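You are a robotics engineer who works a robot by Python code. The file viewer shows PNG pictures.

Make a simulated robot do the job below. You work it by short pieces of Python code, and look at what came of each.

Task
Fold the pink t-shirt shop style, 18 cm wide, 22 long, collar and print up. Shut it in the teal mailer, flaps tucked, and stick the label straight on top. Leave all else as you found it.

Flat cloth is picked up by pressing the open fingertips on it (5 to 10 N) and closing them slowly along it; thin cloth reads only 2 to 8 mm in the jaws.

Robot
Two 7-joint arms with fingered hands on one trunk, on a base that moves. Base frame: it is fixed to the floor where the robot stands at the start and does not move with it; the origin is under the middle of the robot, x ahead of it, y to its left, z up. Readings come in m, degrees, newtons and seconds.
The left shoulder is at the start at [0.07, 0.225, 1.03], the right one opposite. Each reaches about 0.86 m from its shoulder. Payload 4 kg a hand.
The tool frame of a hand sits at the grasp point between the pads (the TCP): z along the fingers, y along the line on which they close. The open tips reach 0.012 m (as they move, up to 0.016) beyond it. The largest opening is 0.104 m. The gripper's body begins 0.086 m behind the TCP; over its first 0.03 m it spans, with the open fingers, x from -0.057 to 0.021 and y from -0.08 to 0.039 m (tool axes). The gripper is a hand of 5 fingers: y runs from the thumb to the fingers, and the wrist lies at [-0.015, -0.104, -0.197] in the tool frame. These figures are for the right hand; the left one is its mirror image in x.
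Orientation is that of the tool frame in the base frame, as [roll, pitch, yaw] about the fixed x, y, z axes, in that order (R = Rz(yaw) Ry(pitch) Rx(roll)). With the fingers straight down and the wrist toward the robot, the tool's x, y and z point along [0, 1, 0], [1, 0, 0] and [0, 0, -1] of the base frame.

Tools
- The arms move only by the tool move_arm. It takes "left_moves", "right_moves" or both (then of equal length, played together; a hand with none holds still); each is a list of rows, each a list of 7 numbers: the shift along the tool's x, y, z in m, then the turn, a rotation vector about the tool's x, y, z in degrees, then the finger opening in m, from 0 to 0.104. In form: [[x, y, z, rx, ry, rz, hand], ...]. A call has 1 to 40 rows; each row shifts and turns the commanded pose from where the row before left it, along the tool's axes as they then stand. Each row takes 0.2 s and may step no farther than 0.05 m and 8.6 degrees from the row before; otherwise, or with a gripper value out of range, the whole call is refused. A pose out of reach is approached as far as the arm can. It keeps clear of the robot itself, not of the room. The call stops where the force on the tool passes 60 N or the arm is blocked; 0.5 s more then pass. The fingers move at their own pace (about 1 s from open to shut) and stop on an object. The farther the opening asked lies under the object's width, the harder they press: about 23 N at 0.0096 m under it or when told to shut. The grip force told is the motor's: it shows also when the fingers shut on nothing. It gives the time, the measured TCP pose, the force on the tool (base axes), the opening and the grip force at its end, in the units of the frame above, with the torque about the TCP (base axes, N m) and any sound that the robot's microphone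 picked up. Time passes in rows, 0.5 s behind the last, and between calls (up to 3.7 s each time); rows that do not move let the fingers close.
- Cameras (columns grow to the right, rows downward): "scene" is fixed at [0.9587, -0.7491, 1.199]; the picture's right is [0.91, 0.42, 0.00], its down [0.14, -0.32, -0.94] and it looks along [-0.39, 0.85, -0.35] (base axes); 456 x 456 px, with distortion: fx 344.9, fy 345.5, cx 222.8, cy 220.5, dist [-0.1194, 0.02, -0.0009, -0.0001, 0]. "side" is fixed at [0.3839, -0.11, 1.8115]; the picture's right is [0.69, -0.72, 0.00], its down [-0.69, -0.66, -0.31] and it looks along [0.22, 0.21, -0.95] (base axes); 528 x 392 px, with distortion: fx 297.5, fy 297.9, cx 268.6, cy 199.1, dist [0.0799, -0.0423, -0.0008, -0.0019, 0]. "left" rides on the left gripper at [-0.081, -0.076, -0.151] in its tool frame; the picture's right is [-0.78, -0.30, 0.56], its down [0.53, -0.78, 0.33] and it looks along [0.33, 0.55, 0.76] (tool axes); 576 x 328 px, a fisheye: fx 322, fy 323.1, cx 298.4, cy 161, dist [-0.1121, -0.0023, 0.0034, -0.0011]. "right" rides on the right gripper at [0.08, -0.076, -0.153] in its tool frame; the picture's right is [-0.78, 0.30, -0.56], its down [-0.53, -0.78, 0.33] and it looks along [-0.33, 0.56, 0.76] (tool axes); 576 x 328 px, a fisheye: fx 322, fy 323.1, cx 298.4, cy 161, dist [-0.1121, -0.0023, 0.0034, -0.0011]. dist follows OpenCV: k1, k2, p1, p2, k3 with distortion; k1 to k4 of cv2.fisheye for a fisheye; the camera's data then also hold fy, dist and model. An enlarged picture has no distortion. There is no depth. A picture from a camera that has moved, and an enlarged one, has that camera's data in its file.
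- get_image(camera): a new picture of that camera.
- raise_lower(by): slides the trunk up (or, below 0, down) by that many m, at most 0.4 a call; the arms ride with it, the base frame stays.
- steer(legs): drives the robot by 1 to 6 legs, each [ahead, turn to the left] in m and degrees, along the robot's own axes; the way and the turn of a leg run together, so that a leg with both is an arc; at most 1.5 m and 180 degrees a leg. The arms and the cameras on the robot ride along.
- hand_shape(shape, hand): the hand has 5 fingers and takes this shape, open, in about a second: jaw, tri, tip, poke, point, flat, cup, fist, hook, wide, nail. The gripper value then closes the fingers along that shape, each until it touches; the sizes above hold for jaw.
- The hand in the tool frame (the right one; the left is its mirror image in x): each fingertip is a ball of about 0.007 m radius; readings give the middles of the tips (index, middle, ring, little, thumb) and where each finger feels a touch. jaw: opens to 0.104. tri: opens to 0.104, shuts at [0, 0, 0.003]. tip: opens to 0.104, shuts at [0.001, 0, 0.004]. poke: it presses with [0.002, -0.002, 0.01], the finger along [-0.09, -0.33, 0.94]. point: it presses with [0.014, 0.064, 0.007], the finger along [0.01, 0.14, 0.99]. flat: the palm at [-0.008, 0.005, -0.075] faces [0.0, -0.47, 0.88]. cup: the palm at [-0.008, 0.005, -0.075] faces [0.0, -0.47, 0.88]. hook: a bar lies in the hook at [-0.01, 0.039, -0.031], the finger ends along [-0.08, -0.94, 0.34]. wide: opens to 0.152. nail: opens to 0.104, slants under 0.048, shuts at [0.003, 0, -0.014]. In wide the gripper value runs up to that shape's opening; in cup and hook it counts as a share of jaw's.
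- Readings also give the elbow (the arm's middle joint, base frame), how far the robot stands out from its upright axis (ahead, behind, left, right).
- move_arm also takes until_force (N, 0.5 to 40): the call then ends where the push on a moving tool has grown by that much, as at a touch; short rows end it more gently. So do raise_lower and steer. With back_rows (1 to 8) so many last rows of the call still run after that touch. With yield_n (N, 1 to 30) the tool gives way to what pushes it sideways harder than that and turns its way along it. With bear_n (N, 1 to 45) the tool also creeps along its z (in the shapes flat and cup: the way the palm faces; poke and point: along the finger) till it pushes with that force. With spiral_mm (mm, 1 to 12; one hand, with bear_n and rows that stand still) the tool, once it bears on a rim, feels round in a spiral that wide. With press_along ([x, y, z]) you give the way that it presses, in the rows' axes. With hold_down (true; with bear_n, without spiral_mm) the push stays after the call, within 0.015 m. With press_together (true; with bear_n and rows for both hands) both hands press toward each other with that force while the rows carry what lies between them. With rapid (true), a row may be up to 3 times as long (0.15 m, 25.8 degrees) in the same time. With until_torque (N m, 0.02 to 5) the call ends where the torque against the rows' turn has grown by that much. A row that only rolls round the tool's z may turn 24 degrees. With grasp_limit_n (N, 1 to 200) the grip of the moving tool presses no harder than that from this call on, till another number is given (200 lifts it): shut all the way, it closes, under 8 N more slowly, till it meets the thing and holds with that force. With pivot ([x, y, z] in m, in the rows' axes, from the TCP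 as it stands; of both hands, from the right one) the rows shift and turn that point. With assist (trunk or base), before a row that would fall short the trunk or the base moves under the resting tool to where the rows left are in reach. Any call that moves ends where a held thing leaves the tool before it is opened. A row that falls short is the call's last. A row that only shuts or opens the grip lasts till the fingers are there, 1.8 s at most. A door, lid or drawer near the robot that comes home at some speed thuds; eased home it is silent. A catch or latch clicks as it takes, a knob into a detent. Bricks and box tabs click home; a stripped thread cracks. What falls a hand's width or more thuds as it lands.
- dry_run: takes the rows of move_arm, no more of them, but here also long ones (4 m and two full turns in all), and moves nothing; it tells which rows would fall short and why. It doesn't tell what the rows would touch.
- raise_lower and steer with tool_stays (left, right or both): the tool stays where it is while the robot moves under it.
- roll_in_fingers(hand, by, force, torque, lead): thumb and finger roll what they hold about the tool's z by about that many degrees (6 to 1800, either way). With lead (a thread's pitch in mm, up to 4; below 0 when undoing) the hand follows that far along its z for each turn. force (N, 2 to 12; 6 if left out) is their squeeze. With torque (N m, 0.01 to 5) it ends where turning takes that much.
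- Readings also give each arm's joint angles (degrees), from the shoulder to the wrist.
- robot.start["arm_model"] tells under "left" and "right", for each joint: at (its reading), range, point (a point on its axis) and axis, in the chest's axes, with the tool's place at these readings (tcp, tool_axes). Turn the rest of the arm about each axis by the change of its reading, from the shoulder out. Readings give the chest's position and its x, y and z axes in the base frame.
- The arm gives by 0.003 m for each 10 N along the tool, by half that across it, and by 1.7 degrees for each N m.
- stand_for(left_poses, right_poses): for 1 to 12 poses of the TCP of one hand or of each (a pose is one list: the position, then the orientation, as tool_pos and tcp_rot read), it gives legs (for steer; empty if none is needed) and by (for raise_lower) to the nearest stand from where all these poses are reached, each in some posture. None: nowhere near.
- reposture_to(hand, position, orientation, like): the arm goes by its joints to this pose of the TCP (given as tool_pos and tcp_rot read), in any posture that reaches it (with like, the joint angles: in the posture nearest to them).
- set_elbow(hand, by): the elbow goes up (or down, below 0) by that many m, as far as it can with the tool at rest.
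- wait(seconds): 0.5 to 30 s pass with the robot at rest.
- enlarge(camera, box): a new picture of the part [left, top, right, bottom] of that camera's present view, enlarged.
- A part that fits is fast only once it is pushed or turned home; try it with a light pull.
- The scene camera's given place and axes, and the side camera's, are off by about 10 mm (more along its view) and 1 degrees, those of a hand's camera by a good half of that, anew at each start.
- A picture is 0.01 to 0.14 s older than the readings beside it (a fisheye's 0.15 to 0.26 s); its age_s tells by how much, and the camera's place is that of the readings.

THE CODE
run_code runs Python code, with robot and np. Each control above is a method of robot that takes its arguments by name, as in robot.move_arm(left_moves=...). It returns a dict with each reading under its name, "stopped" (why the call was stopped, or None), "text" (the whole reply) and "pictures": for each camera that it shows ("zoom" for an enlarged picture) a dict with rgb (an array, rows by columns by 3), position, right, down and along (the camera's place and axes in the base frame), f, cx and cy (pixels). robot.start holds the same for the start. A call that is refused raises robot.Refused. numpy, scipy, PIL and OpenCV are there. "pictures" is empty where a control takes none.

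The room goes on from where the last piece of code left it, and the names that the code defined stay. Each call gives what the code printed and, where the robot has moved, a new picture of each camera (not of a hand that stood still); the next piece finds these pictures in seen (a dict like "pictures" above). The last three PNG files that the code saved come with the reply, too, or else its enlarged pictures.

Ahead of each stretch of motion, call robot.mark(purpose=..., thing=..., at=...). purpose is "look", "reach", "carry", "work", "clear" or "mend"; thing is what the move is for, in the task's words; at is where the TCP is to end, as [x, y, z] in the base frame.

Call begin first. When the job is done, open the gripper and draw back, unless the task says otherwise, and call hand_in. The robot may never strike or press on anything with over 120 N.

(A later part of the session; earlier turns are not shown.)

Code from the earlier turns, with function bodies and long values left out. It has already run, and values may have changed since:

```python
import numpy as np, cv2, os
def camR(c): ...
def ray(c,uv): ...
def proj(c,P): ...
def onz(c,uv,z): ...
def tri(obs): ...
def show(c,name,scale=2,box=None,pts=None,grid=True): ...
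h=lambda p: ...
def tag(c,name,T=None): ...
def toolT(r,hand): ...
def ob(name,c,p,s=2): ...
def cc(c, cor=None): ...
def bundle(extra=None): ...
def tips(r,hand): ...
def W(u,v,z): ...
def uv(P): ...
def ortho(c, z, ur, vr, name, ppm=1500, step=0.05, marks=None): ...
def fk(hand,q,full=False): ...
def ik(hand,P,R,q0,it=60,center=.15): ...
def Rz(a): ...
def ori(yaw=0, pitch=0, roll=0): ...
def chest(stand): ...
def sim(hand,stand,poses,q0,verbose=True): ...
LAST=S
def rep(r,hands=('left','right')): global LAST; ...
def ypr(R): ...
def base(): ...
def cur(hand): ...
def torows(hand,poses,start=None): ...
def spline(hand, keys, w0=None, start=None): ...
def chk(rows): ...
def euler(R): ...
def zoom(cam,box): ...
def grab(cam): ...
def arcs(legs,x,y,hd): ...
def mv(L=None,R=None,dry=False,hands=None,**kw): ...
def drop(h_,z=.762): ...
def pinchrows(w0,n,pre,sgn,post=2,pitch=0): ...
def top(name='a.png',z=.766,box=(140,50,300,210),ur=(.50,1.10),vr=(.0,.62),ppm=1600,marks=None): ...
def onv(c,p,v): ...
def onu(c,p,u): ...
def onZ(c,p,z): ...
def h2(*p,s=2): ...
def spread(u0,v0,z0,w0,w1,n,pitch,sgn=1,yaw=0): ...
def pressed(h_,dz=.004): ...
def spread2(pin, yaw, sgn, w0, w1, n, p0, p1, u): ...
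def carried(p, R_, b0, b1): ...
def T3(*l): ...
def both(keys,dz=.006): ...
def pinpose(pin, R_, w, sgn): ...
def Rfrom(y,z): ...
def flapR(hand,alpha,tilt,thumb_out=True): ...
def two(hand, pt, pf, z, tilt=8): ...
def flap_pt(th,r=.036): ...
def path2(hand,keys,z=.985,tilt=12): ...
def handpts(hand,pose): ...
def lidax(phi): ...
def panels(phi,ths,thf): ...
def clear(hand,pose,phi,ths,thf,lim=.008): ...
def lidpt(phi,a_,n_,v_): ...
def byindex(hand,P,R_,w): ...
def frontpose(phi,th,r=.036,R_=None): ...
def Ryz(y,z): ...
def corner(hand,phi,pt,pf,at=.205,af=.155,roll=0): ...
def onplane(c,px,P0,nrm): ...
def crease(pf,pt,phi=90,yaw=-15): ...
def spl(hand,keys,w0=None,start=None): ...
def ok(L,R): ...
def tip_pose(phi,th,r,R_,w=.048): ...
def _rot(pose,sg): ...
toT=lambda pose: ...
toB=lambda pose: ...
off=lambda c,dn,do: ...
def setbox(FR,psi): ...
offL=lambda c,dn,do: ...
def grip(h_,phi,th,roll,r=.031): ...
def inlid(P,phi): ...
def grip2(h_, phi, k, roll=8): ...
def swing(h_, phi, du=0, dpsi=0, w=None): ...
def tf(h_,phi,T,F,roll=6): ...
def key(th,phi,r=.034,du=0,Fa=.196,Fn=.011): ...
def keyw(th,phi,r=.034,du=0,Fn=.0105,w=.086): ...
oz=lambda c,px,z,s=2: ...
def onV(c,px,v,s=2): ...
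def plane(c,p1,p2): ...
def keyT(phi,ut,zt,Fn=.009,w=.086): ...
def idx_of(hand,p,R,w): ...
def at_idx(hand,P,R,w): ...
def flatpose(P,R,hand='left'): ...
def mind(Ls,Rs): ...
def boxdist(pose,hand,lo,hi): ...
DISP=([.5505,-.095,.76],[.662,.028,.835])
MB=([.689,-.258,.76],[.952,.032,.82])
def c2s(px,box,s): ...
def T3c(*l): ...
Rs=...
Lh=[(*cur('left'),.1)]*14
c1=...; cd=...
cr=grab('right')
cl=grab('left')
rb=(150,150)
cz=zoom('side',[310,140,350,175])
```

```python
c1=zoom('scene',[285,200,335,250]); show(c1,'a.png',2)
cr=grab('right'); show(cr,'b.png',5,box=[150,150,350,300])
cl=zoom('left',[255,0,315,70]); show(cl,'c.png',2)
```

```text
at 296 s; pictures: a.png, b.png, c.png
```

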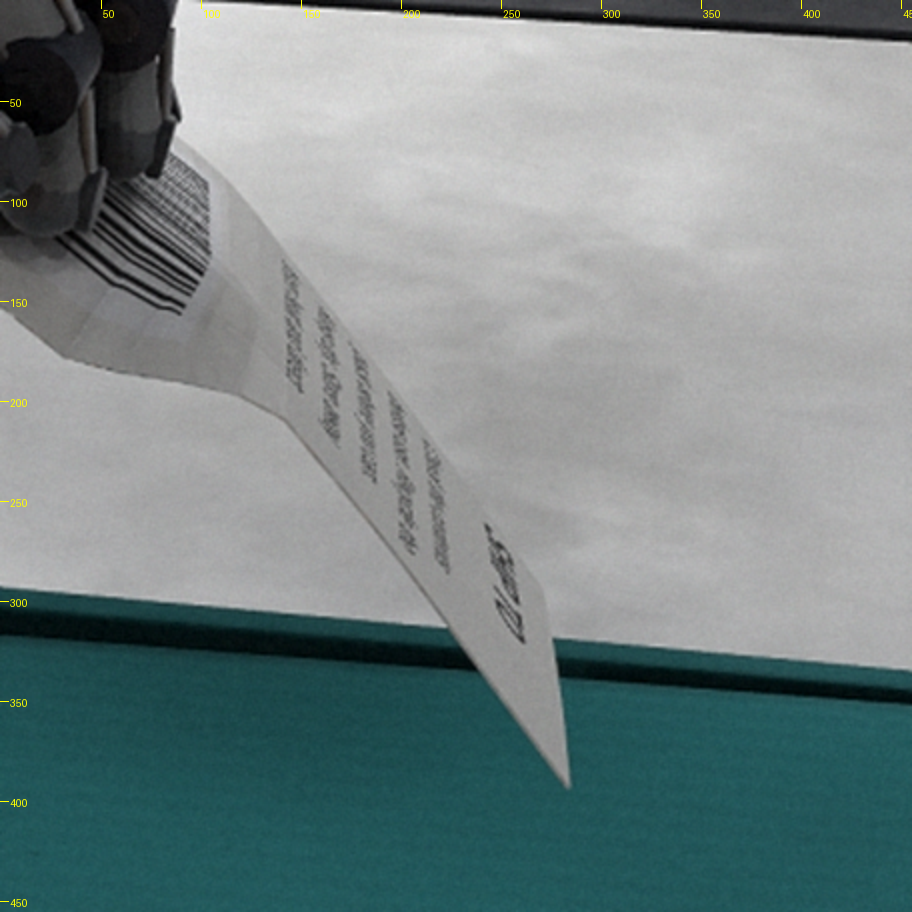

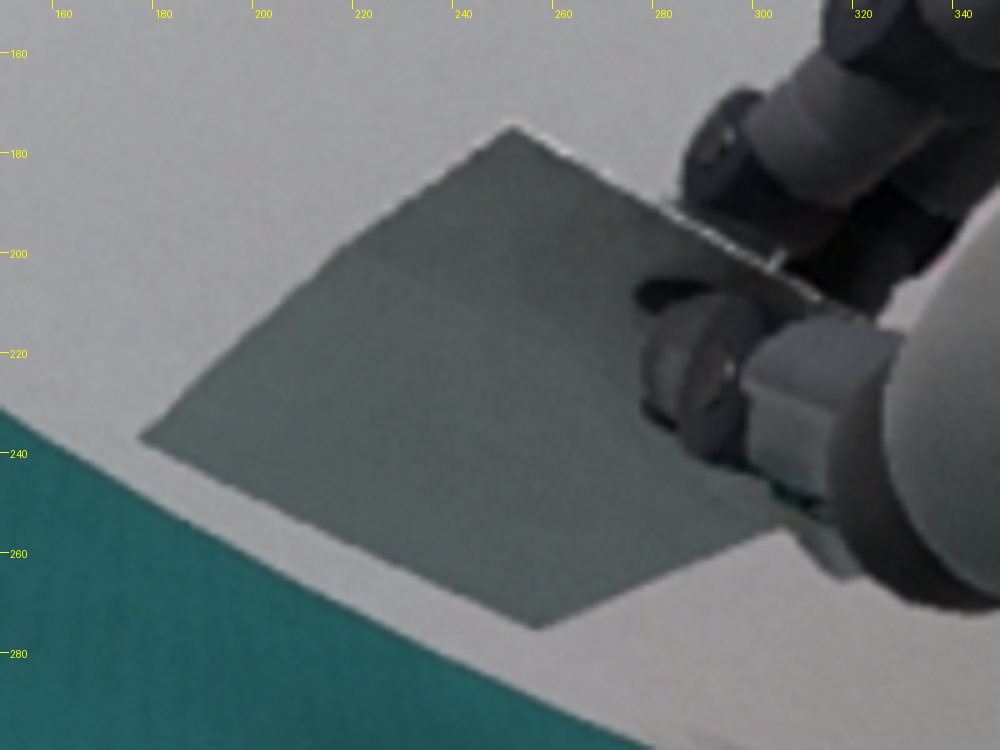

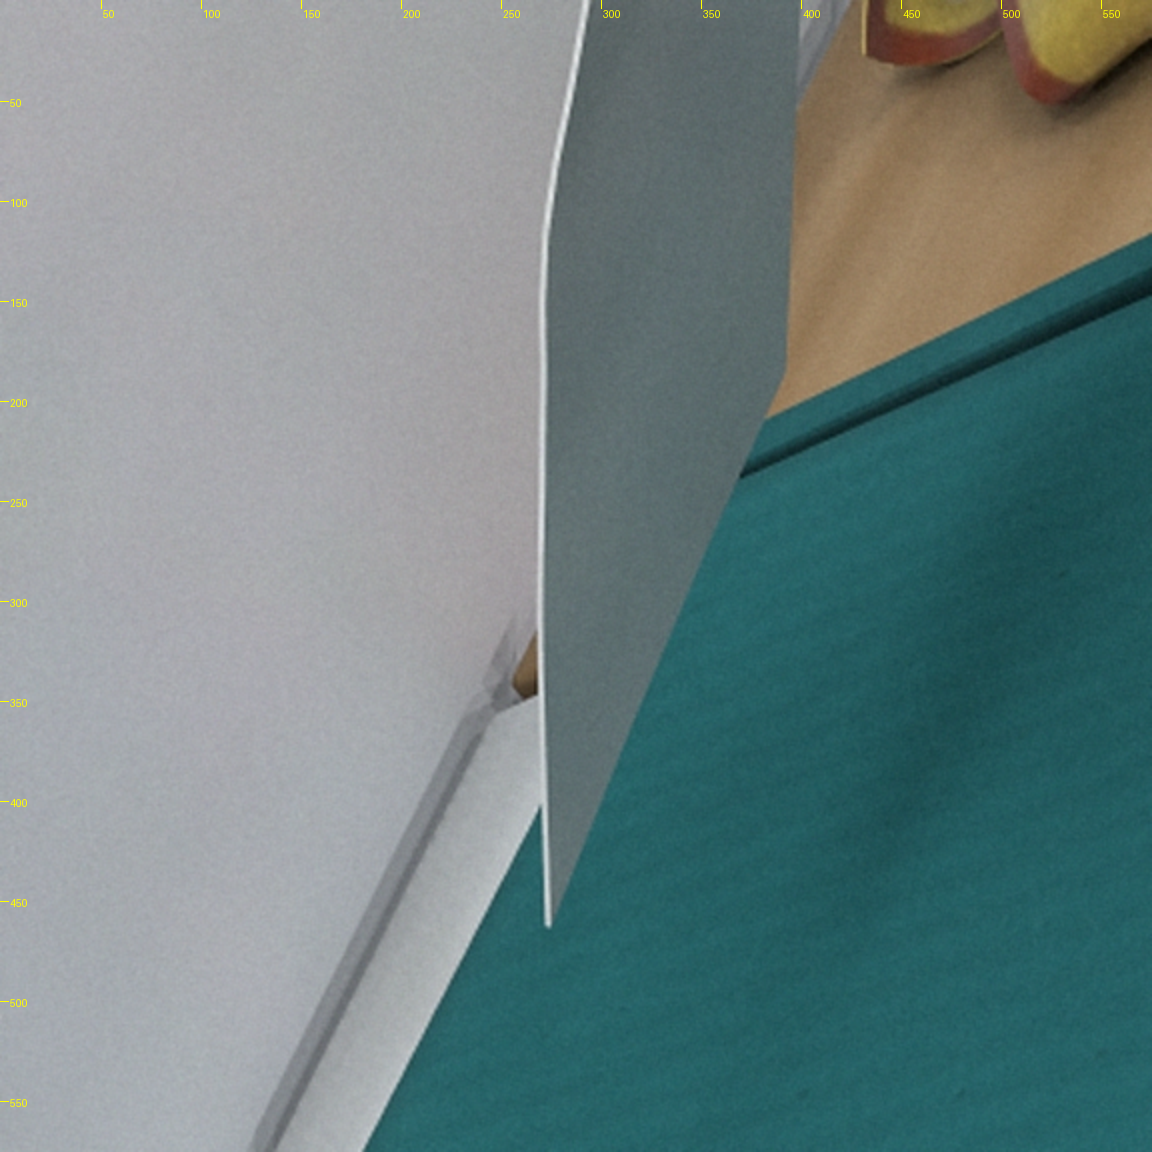

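```python
O=(0,0)
obs={'BR':[(c1,(570,790),O,2),(cz,(702,473),O,2),(cl,(786,375),O,2),(cr,(538,630),rb,5)],
     'BL':[(c1,(543,590),O,2),(cz,(259,250),O,2),(cl,(549,927),O,2),(cr,(138,437),rb,5)]}
for idx in ((0,1),(0,1,2),(1,2),(2,3),(0,1,2,3)):
    A=T3c(*[obs['BL'][i] for i in idx]);B=T3c(*[obs['BR'][i] for i in idx]); e=B[0]-A[0]
    print(idx,A,B,e.round(4),'len %.4f yaw %.1f'%(np.linalg.norm(e),np.degrees(np.arctan2(e[0],-e[1]))))
```

```text
(0, 1) (array([ 0.8326, -0.0742,  0.8689]), array([0.0002, 0.0002])) (array([ 0.8343, -0.1501,  0.871 ]), array([0.0002, 0.0002])) [ 0.0017 -0.0759  0.0021] len 0.0759 yaw 1.3
(0, 1, 2) (array([ 0.8331, -0.0742,  0.8703]), array([0.0015, 0.0009, 0.0023])) (array([ 0.8348, -0.15  ,  0.8723]), array([0.0015, 0.0009, 0.0023])) [ 0.0017 -0.0758  0.002 ] len 0.0758 yaw 1.3
(1, 2) (array([ 0.8327, -0.0737,  0.8719]), array([0.0014, 0.0014])) (array([ 0.8347, -0.1495,  0.8735]), array([0.0015, 0.0015])) [ 0.002  -0.0758  0.0016] len 0.0758 yaw 1.5
(2, 3) (array([ 0.8345, -0.0736,  0.8733]), array([0.0012, 0.0012])) (array([ 0.8352, -0.148 ,  0.8758]), array([0.0012, 0.0012])) [ 0.0007 -0.0744  0.0025] len 0.0744 yaw 0.5
(0, 1, 2, 3) (array([ 0.8332, -0.0742,  0.8718]), array([0.0028, 0.0016, 0.0014, 0.0031])) (array([ 0.835 , -0.1497,  0.8737]), array([0.0029, 0.0018, 0.0013, 0.0034])) [ 0.0018 -0.0755  0.0019] len 0.0755 yaw 1.4
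at 296 s; pictures: none, as the robot has not moved
```

```python
robot.mark(purpose='reach',thing='label',at=list(W(.85,-.10,.83)))
r=rep(robot.hand_shape(shape='flat',hand='left'))
print(LAST['left_fingertips']); print([uv(np.array(t)).round(4) for t in tips(LAST,'left')])
c3=zoom('side',[190,105,280,172]); show(c3,'a.png',2)
c4=zoom('scene',[220,120,320,220]); show(c4,'b.png',2)
```

```text
t=296.6 stopped: None
l uvz [0.6895 0.1351 0.896 ] ypr [-54.4  14.1  -0.7] F [-1.9  1.8  1. ] w 0.0 gf 0.0 q [ 72  49 -86 126  37 -52  54]
r uvz [ 0.7642 -0.1103  0.946 ] ypr [-1.7 58.1 -0.2] F [-0.5 -0.4  0.4] w 0.0 gf 11.9 q [ 15  25 -20 110  -6 -22  33]
  | right_touch: [[0.0053, -0.0004, 0.0035], [-0.0107, 0.0002, 0.0029], -, -, [-0.0008, -0.0015, 0.0031]]
[[-0.0107, 0.09, -0.0184], [0.0108, 0.1009, -0.0139], [0.0334, 0.0957, -0.0222], [0.0531, 0.072, -0.0323], [-0.0491, 0.0509, -0.0452]]
[array([0.7292, 0.0617, 0.9359]), array([0.7534, 0.0646, 0.9339]), array([0.7678, 0.0835, 0.9404]), array([0.7692, 0.1157, 0.9442]), array([0.6723, 0.0758, 0.9528])]
at 297 s; pictures: scene, left, side, a.png, b.png
```

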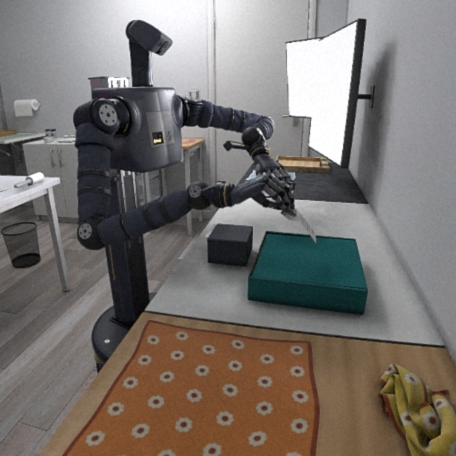

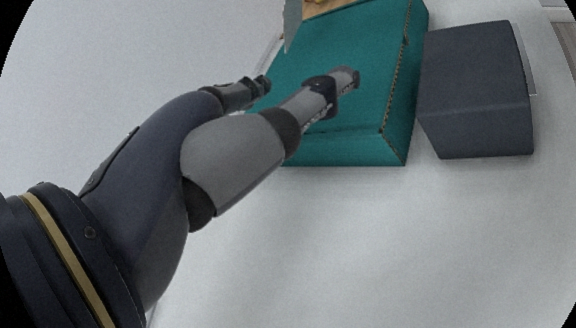

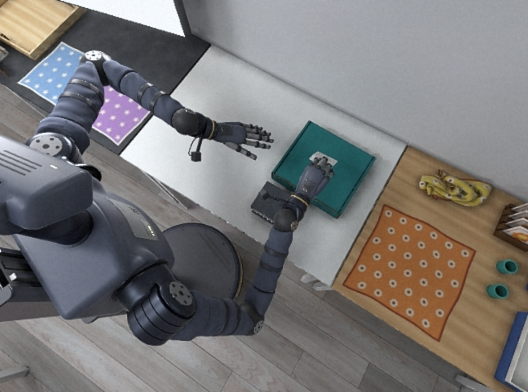

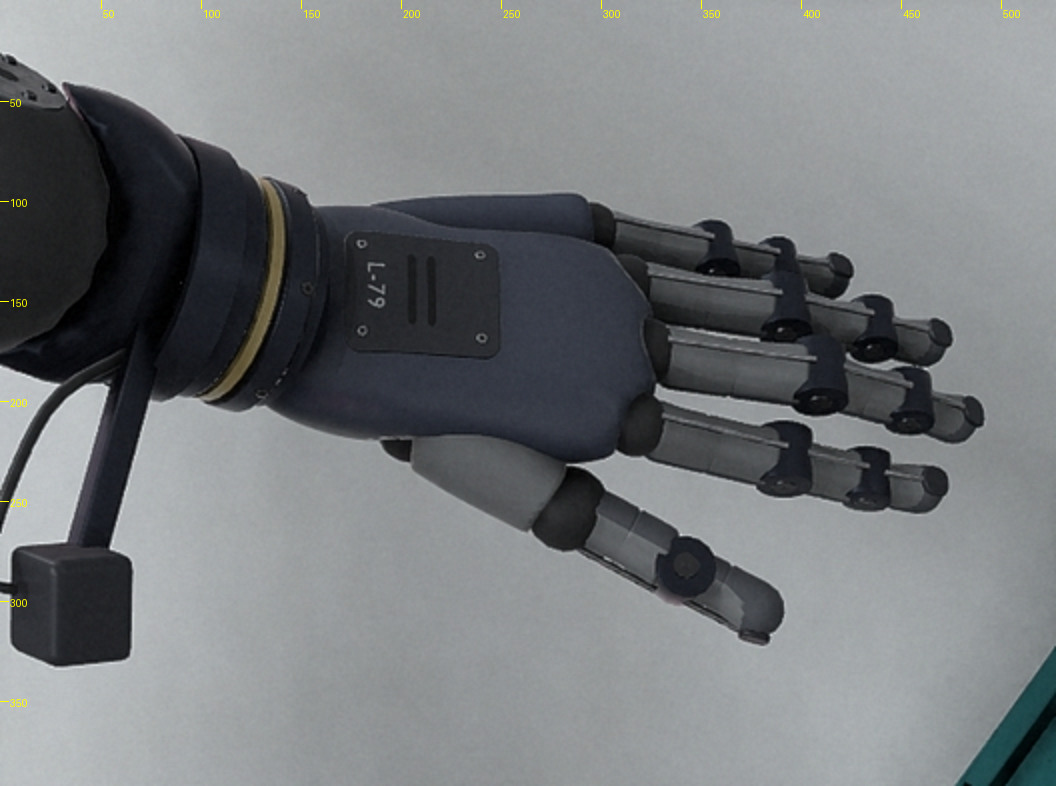

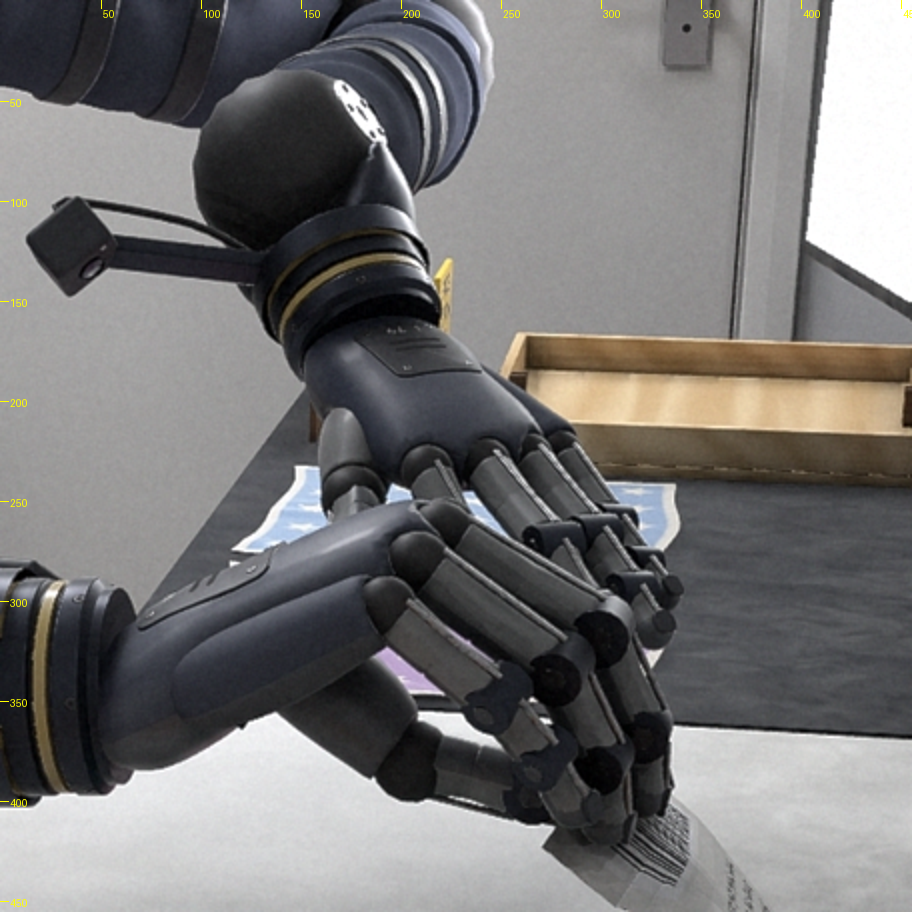

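```python
FT=np.array(LAST['left_fingertips'])
def flatp(P,R,i=1): return (np.array(P,float)-uv(R@FT[i]),R,.104)
def flatpts(pose):
    p,R_,_=pose; out={}
    roots=[(-.008,.012,-.082),(.011,.018,-.078),(.029,.014,-.084),(.044,.004,-.09),(-.02,-.035,-.105)]
    for nm,t,ro,r1 in zip(('index','middle','ring','little','thumb'),FT,roots,(.01,.01,.01,.01,.016)):
        s=np.linspace(0,1,8)[:,None]; out[nm]=(t*(1-s)+np.array(ro)*s,.007+(r1-.007)*s[:,0])
    out['palm']=(np.array([[-x,y,z] for x in (.005,-.02,-.04) for y,z in ((.01,-.095),(-.025,-.115),(-.06,-.15))]),np.full(9,.02))
    out['cam']=(np.array([[-.081,-.076,-.151]]),np.array([.025])); out['wrist']=(np.array([[.015,-.104,-.197]]),np.array([.048]))
    Ru=np.column_stack([uv(R_[:,i]) for i in range(3)])
    return {k_:(np.array(p)+P@Ru.T,r) for k_,(P,r) in out.items()}
def md(a,b_):
    A=flatpts(a);B=handpts('right',b_)
    return min((round(float((np.linalg.norm(P[:,None]-Q[None],axis=2)-r[:,None]-s[None]).min()),3),n1,n2) for n1,(P,r) in A.items() for n2,(Q,s) in B.items())
Rs=spl('right',[(4,(.797,-.1118,.912),ori(-3.1,60,0),0),(7,(.8048,-.1119,.892),ori(-3.1,60,0),0),(9,(.7935,-.1115,.8795),ori(-3.1,58.5,0),0),(11,(.785,-.1111,.8645),ori(-3.1,55.5,0),0),(14,(.780,-.1108,.848),ori(-3.1,51.5,0),0)],w0=0)
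Ls=spl('left',[(7,*flatp((.83,.015,.905),ori(-68,11,0))),(14,*flatp((.868,-.045,.865),ori(-76,9,0)))],w0=.104)
for a,b_ in zip(Ls,Rs): print(md(a,b_),boxdist(b_,'right',*DISP),boxdist(b_,'right',*MB))
PL=flatp((.866,-.100,.826),ori(-77,9,0)); print(md(PL,Rs[-1]),{k:v[0][0].round(3) for k,v in flatpts(PL).items()})
print(ok(Ls,Rs)); print(ok(Ls+spl('left',[(4,*PL)],start=Ls[-1][:2],w0=.104),None))
```

```text
(0.092, 'thumb', 'cam') (0.0688, 'wrist') (0.098, 'thumb')
(0.091, 'thumb', 'cam') (0.0577, 'wrist') (0.089, 'thumb')
(0.091, 'thumb', 'cam') (0.0478, 'wrist') (0.0806, 'thumb')
(0.093, 'thumb', 'cam') (0.0397, 'wrist') (0.0728, 'thumb')
(0.096, 'thumb', 'cam') (0.0328, 'wrist') (0.0658, 'thumb')
(0.099, 'thumb', 'cam') (0.0265, 'wrist') (0.0592, 'thumb')
(0.103, 'thumb', 'cam') (0.0204, 'wrist') (0.0528, 'thumb')
(0.102, 'index', 'index') (0.0163, 'wrist') (0.0469, 'thumb')
(0.097, 'index', 'index') (0.0139, 'wrist') (0.041, 'thumb')
(0.092, 'index', 'index') (0.0118, 'wrist') (0.034, 'thumb')
(0.087, 'index', 'index') (0.0106, 'wrist') (0.0273, 'thumb')
(0.083, 'index', 'index') (0.0098, 'wrist') (0.0217, 'thumb')
(0.078, 'index', 'index') (0.0094, 'wrist') (0.0167, 'thumb')
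(0.074, 'index', 'index') (0.0095, 'wrist') (0.0125, 'thumb')
(0.031, 'thumb', 'index') {'index': array([ 0.842, -0.094,  0.829]), 'middle': array([ 0.866, -0.1  ,  0.826]), 'ring': array([ 0.887, -0.089,  0.833]), 'little': array([ 0.9 , -0.06,  0.84]), 'thumb': array([ 0.795, -0.061,  0.849]), 'palm': array([ 0.828, -0.004,  0.892]), 'cam': array([0.732, 0.07 , 0.934]), 'wrist': array([0.818, 0.126, 0.975])}
[(14, np.float64(0.017), np.float64(2.3)), (14, np.float64(0.014), np.float64(1.6))]
every row is in reach
left fingertips at the last pose, as now bent (base frame): [[0.834, 0.132, 0.867], [0.859, 0.131, 0.866], [0.877, 0.146, 0.872], [0.884, 0.177, 0.879], [0.783, 0.154, 0.888]]
right fingertips at the last pose, as now bent (base frame): [[0.791, 0.057, 0.848], [0.794, 0.041, 0.849], [0.789, 0.023, 0.848], [0.785, 0.007, 0.857], [0.784, 0.05, 0.842]]
True
[(18, np.float64(0.017), np.float64(2.3))]
every row is in reach
left fingertips at the last pose, as now bent (base frame): [[0.844, 0.078, 0.828], [0.868, 0.077, 0.827], [0.886, 0.091, 0.833], [0.894, 0.122, 0.84], [0.793, 0.101, 0.849]]
True
at 297 s; pictures: scene, side
```

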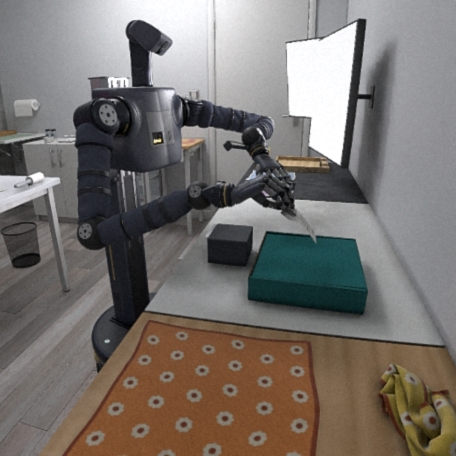

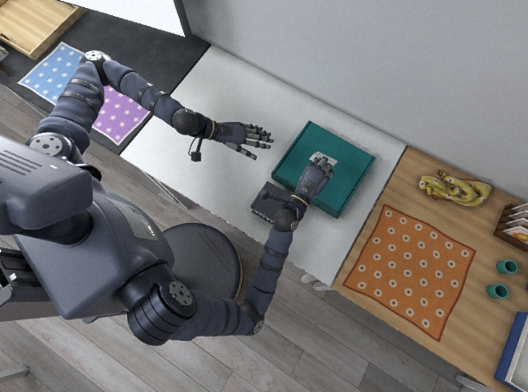

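```python
Rs=spl('right',[(4,(.798,-.1118,.912),ori(-3.1,59,0),0),(7,(.806,-.1119,.893),ori(-3.1,59,0),0),(9,(.7945,-.1115,.880),ori(-3.1,57,0),0),(11,(.786,-.1111,.865),ori(-3.1,54,0),0),(14,(.7808,-.1108,.848),ori(-3.1,50,0),0)],w0=0)
robot.mark(purpose='carry',thing='label',at=list(W(*Rs[-1][0])))
r=mv(Ls,Rs); CMD_L=Ls[-1][:2]; CMD_R=Rs[-1][:2]
c1=zoom('scene',[260,205,350,295]); show(c1,'a.png',2)
cd=zoom('side',[285,125,375,200]); show(cd,'b.png',2)
```

```text
[(14, np.float64(0.017), np.float64(2.3)), (14, np.float64(0.015), np.float64(1.6))]
t=299.9 stopped: None
l uvz [0.8337 0.0466 0.8359] ypr [-75.8   9.2  -0.1] F [-1.   2.2 -0.4] w 0.0 gf 0.0 q [ 76  25 -90  70  96 -36 -22]
r uvz [ 0.7813 -0.1105  0.8493] ypr [-3.2 50.3  0.2] F [ 0.7 -0.7  3.1] w 0.0 gf 12.2 q [ 14  21 -23  98 -10 -19  35]
  | right_touch: [[0.0058, 0.0002, 0.0037], [-0.011, 0.0006, 0.0029], [-0.0236, -0.0065, -0.0018], -, [0.0002, -0.0002, 0.0029]]
  | left joints allow a turn about the tool's z of: [50.0, 0.0]
  | right joints allow a turn about the tool's z of: [30.0, -300.0]
at 300 s; pictures: scene, right, left, side, a.png, b.png
```

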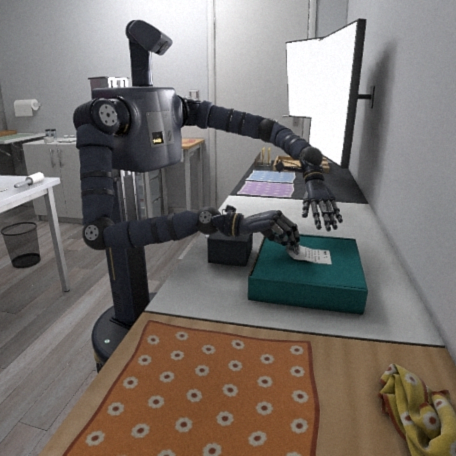

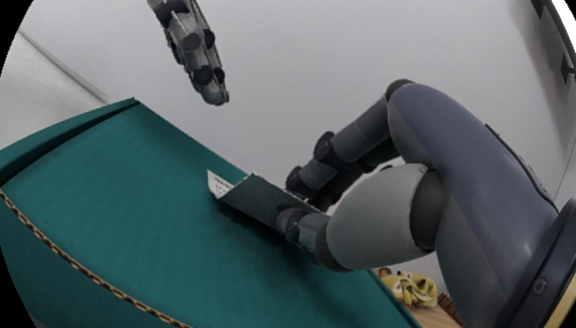

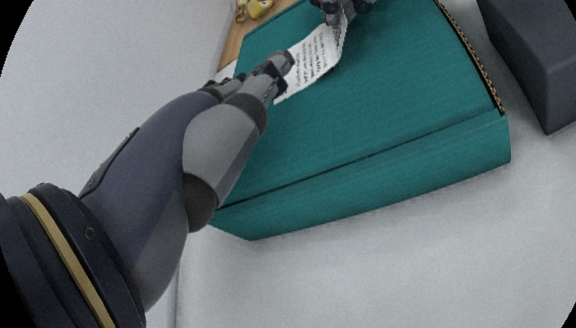

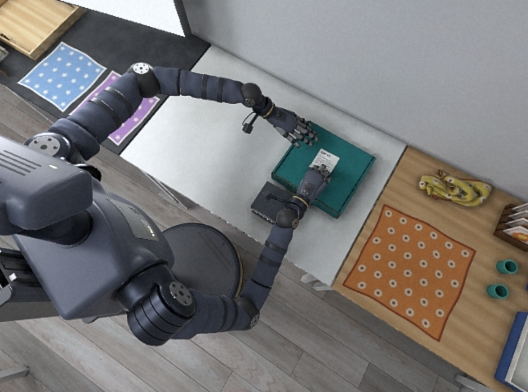

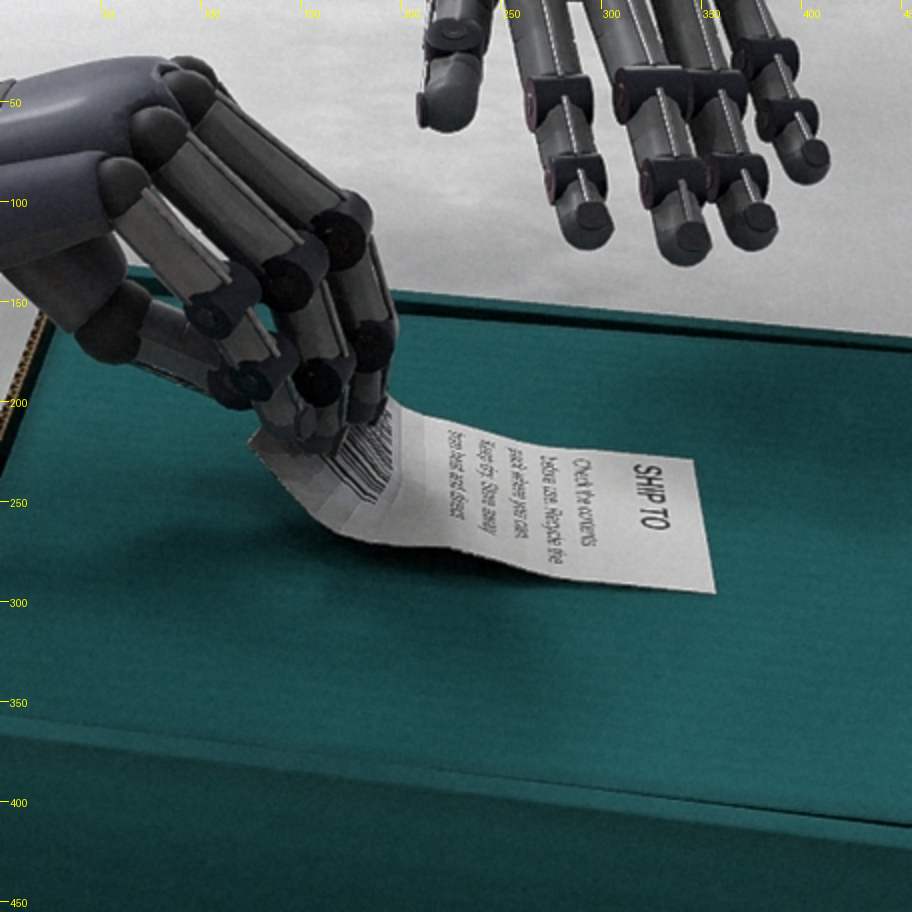

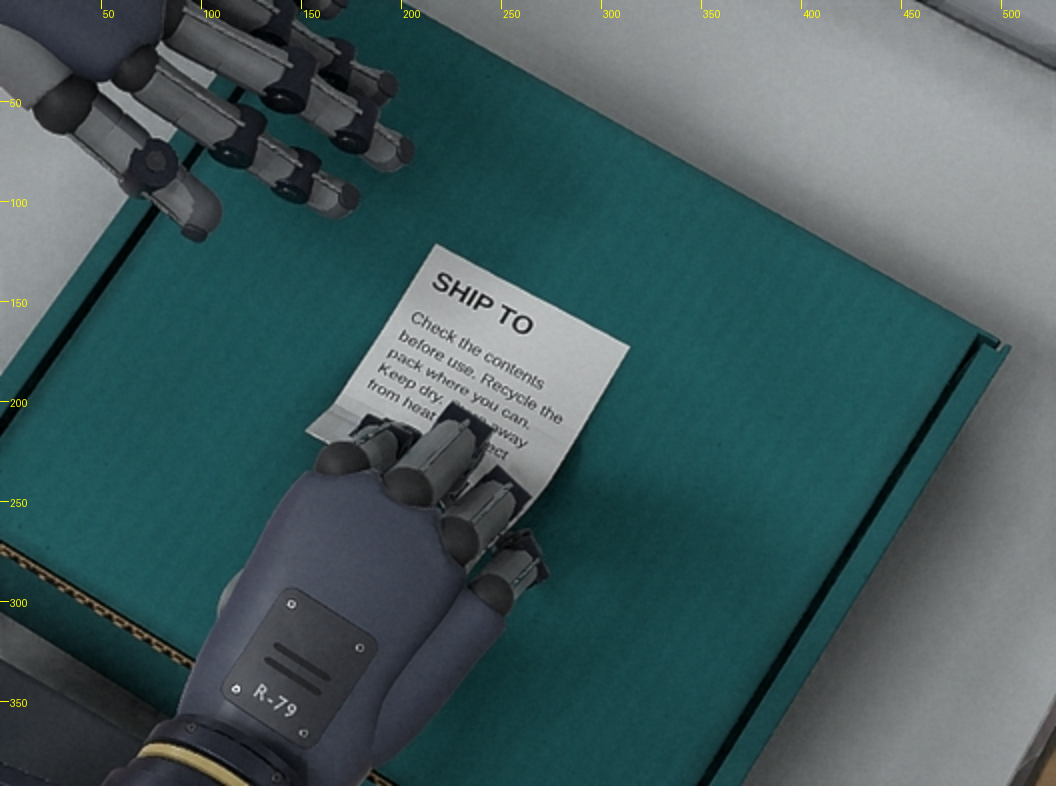

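```python
A=T3c((c1,(693,459),O,2),(cd,(436,244),O,2)); B=T3c((c1,(716,593),O,2),(cd,(630,347),O,2)); print(A,B)
e=B[0]-A[0]; print('far edge yaw %.1f len %.4f'%(np.degrees(np.arctan2(e[0],-e[1])),np.linalg.norm(e)))
P=oz(cd,(436,244),.8195);Q=oz(cd,(630,347),.8195);e=Q-P; print('side only %.1f'%np.degrees(np.arctan2(e[0],-e[1])))
P=oz(cd,(402,0),.82);Q=oz(cd,(1000,341),.82);e=Q-P; print('back edge %.1f'%np.degrees(np.arctan2(e[0],-e[1])),P,Q)
P=oz(cd,(1011,347),.82);Q=oz(cd,(742,785),.82);e=P-Q; print('right edge %.1f'%np.degrees(np.arctan2(e[1],e[0])),P,Q)
P=oz(cd,(630,347),.8195);Q=oz(cd,(582,428),.8195);e=P-Q; print('label right edge %.1f'%np.degrees(np.arctan2(e[1],e[0])),P,Q)
P=oz(cd,(436,244),.8195);Q=oz(cd,(385,322),.8195);e=P-Q; print('label left edge %.1f'%np.degrees(np.arctan2(e[1],e[0])),P,Q)
print([onV(c1,p,-.151) for p in ((550,577),(450,547),(380,545),(325,527),(248,440))])
```

```text
(array([ 0.8734, -0.0723,  0.8202]), array([0.0002, 0.0002])) (array([ 0.8743, -0.1483,  0.8198]), array([0.0001, 0.0001]))
far edge yaw 0.7 len 0.0760
side only 0.6
back edge -2.0 [ 0.9515 -0.015   0.82  ] [ 0.943  -0.2556  0.82  ]
right edge -1.7 [ 0.943  -0.2598  0.82  ] [ 0.7535 -0.2543  0.82  ]
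label right edge 0.5 [ 0.8743 -0.1483  0.8195] [ 0.8389 -0.1487  0.8195]
label left edge -0.8 [ 0.8736 -0.0723  0.8195] [ 0.8382 -0.0718  0.8195]
[array([ 0.8353, -0.151 ,  0.8213]), array([ 0.8112, -0.151 ,  0.8268]), array([ 0.7945, -0.151 ,  0.8256]), array([ 0.781 , -0.151 ,  0.8291]), array([ 0.7611, -0.151 ,  0.8506])]
at 300 s; pictures: none, as the robot has not moved
```

```python
Rs=spl('right',[(3,(.777,-.1108,.855),ori(-3.1,49,0),.028),(7,(.742,-.110,.859),ori(-3,45,0),.03),(11,(.735,-.108,.885),ori(-2.5,27,0),.04)],w0=0,start=CMD_R)
Ls=spl('left',[(6,*flatp((.893,-.038,.838),ori(-73,9,0))),(11,*flatp((.897,-.036,.828),ori(-73,9,0)))],w0=.104,start=CMD_L)
for a,b_ in zip(Ls,Rs): print(md(a,b_),boxdist(b_,'right',*DISP),boxdist(b_,'right',*MB),(b_[0]+uv(b_[1]@[0,-b_[2]/2-.007,.003])).round(3))
rowsL=torows('left',Ls,start=CMD_L); rowsR=torows('right',Rs,start=CMD_R)
if ok(rowsL,rowsR):
    robot.mark(purpose='clear',thing='label',at=list(W(*Rs[-1][0])))
    r=mv(rowsL,rowsR); CMD_L=Ls[-1][:2]; CMD_R=Rs[-1][:2]
    c1=zoom('scene',[260,205,350,295]); show(c1,'a.png',2)
    cd=zoom('side',[285,125,375,200]); show(cd,'b.png',2)
```

```text
(0.076, 'index', 'index') (0.0182, 'wrist') (0.0129, 'thumb') [ 0.775 -0.111  0.84 ]
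(0.079, 'index', 'index') (0.0218, 'wrist') (0.0118, 'thumb') [ 0.771 -0.11   0.839]
(0.084, 'index', 'index') (0.0253, 'wrist') (0.0102, 'thumb') [ 0.766 -0.11   0.837]
(0.091, 'thumb', 'index') (0.0285, 'wrist') (0.0112, 'thumb') [ 0.759 -0.11   0.838]
(0.095, 'thumb', 'index') (0.0286, 'thumb') (0.012, 'thumb') [ 0.748 -0.11   0.839]
(0.101, 'thumb', 'index') (0.0258, 'thumb') (0.0128, 'thumb') [ 0.736 -0.11   0.84 ]
(0.105, 'thumb', 'index') (0.0251, 'thumb') (0.0143, 'thumb') [ 0.729 -0.109  0.841]
(0.107, 'thumb', 'index') (0.0287, 'thumb') (0.0174, 'thumb') [ 0.724 -0.109  0.844]
(0.109, 'thumb', 'index') (0.0354, 'thumb') (0.0237, 'thumb') [ 0.72  -0.108  0.851]
(0.111, 'thumb', 'index') (0.0431, 'thumb') (0.0325, 'thumb') [ 0.716 -0.108  0.86 ]
(0.113, 'thumb', 'index') (0.0517, 'thumb') (0.0431, 'thumb') [ 0.712 -0.107  0.87 ]
[(11, np.float64(0.007), np.float64(0.8)), (11, np.float64(0.011), np.float64(6.0))]
every row is in reach
left fingertips at the last pose, as now bent (base frame): [[0.863, 0.143, 0.834], [0.888, 0.143, 0.834], [0.901, 0.162, 0.833], [0.909, 0.194, 0.843], [0.818, 0.164, 0.854]]
right fingertips at the last pose, as now bent (base frame): [[0.746, 0.052, 0.883], [0.75, 0.035, 0.884], [0.745, 0.017, 0.885], [0.745, 0.002, 0.896], [0.737, 0.043, 0.88]]
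[(11, np.float64(0.007), np.float64(0.8)), (11, np.float64(0.011), np.float64(6.0))]
t=302.7 stopped: None
l uvz [0.8579 0.0542 0.7984] ypr [-73.2   9.2  -0.2] F [-0.8  0.8  1.1] w 0.0 gf 0.2 q [ 72  22 -88  61  98 -35 -28]
r uvz [ 0.735  -0.1076  0.8843] ypr [-2.5 27.3  0. ] F [-0.8 -1.4  0.4] w 0.0406 gf 0.1 q [ 27  34 -31 113  17 -56  30]
  | right_touch: [-, -, -, -, [0.0003, -0.027, -0.0077]]
  | left joints allow a turn about the tool's z of: [40.0, 0.0]
  | right joints allow a turn about the tool's z of: [100.0, -220.0]
at 303 s; pictures: scene, right, left, side, a.png, b.png
```

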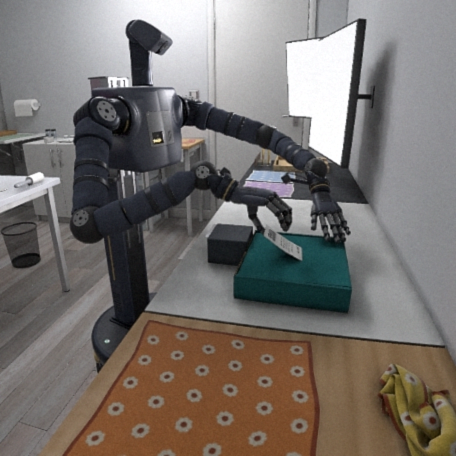

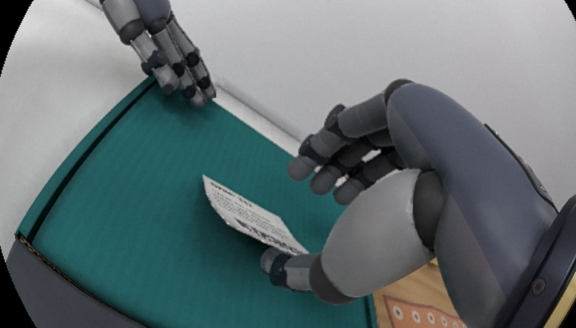

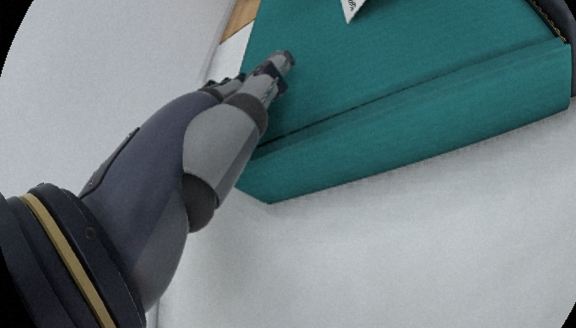

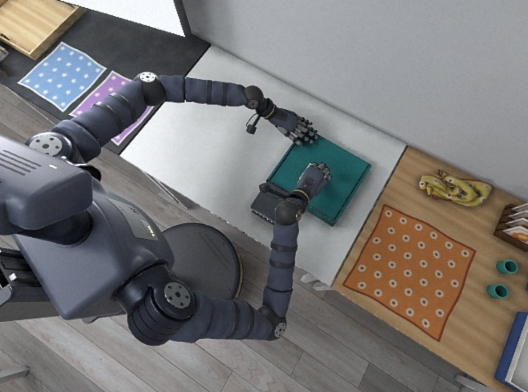

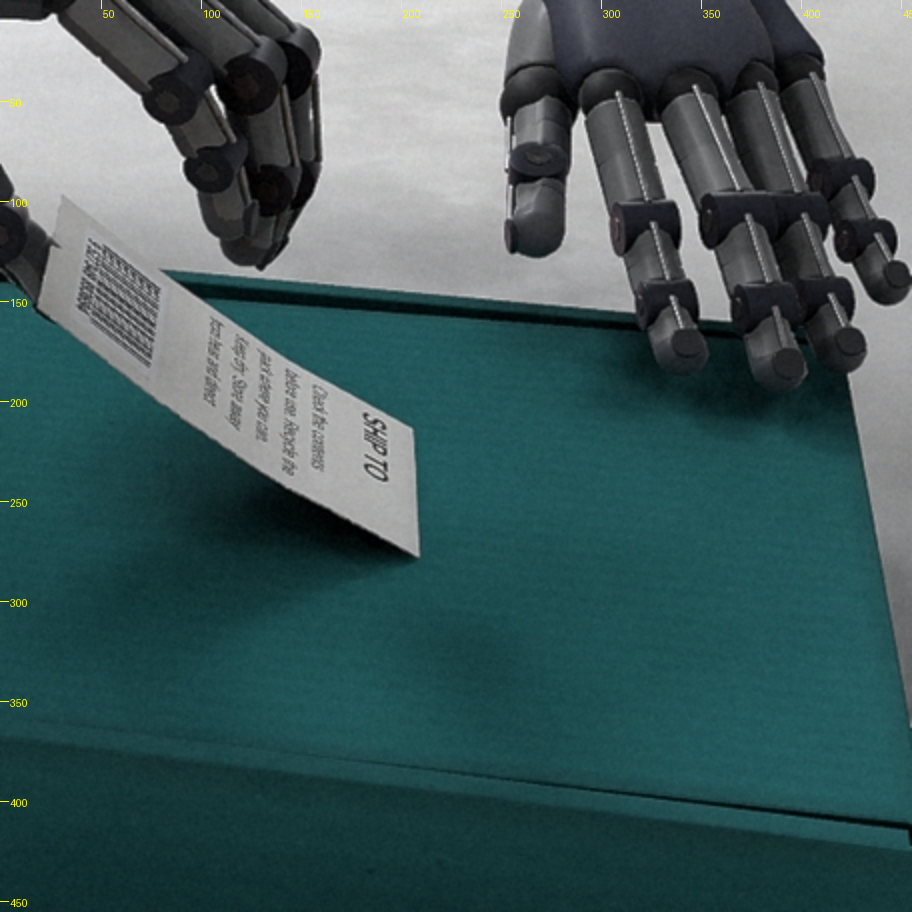

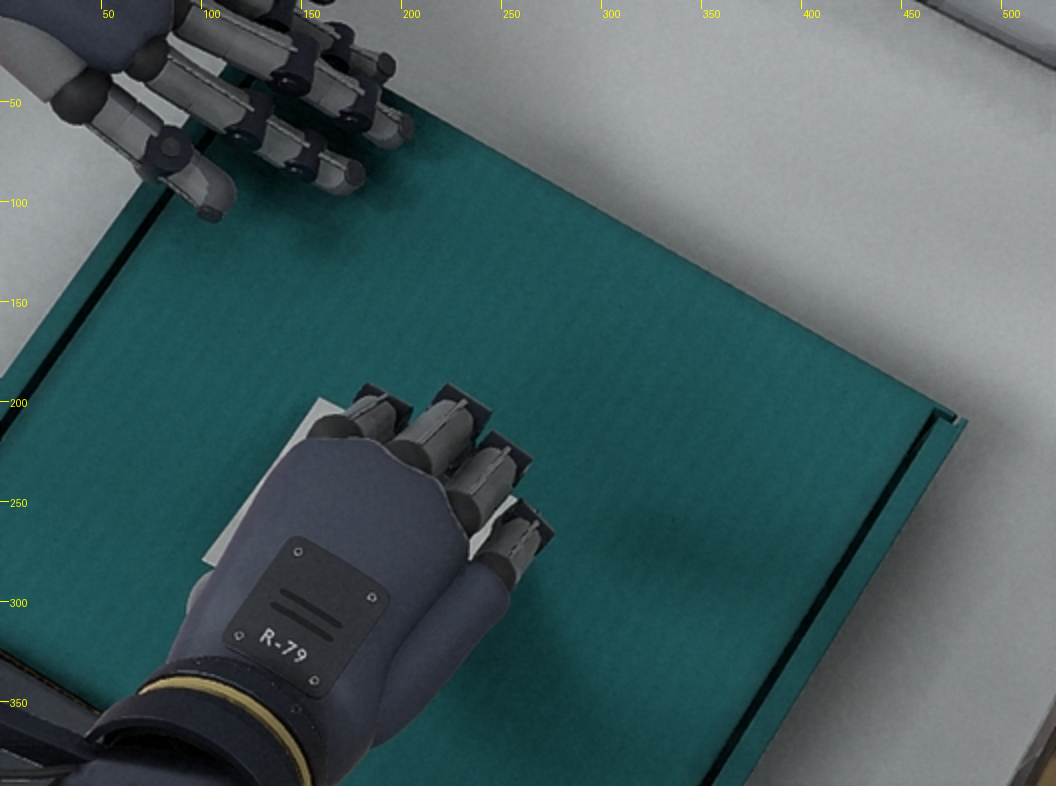

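```python
cs=zoom('scene',[195,195,365,325]); show(cs,'a.png',2)
c2=zoom('scene',[245,205,315,275]); show(c2,'b.png',2)
cr=grab('right'); show(cr,'c.png',5,box=[180,150,380,300])
print(LAST['text'])
```

```text
clock: 302.7
left_tool_pos: [0.8291, 0.227, 0.7984]
left_tcp_rot: [170.8, 0.2, 28.5]
left_contact_force: [-0.9, 0.6, 1.1]
left_moment: [-0.06, -0.14, -0.16]
left_grip_width: 0.0
left_gripper_force: 0.2
left_shape: flat
left_fingertips: [[-0.0108, 0.0938, -0.021], [0.0112, 0.106, -0.0196], [0.0321, 0.0948, -0.0198], [0.0537, 0.0729, -0.0329], [-0.0406, 0.0575, -0.0467]]
left_joint angles: [72.0, 22.3, -87.8, 61.0, 98.3, -34.7, -28.4]
left_elbow: [0.553, 0.555, 1.046]
right_tool_pos: [0.7415, 0.0437, 0.8843]
right_tcp_rot: [152.7, 0.0, 99.2]
right_contact_force: [-0.5, -1.5, 0.4]
right_moment: [0.13, 0.24, 0.04]
right_grip_width: 0.0406
right_gripper_force: 0.1
right_shape: jaw
right_fingertips: [[0.0061, 0.0268, 0.0038], [-0.0113, 0.0279, 0.0042], [-0.0269, 0.0285, 0.0002], [-0.0422, 0.0295, -0.0116], [-0.0004, -0.0302, 0.0031]]
right_touch: [-, -, -, -, [0.0003, -0.027, -0.0077]]
right_joint angles: [26.6, 34.5, -31.3, 113.1, 16.7, -55.8, 30.4]
right_elbow: [0.321, -0.161, 0.901]
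left joints allow a turn about the tool's z of: [40.0, 0.0]
right joints allow a turn about the tool's z of: [100.0, -220.0]
trunk travel left (down, up): [-0.636, 0.304]
robot x, y, heading: [0.1595, 0.26, -5.6]
stands out: [0.77, 0.27, 0.4, 0.48]
chest position: [0.1534, 0.2619, 1.1415]
chest axes: [[0.9948, -0.1016, 0.0], [0.1016, 0.9948, 0.0001], [0.0, -0.0001, 1.0]]
at 303 s; pictures: a.png, b.png, c.png
```

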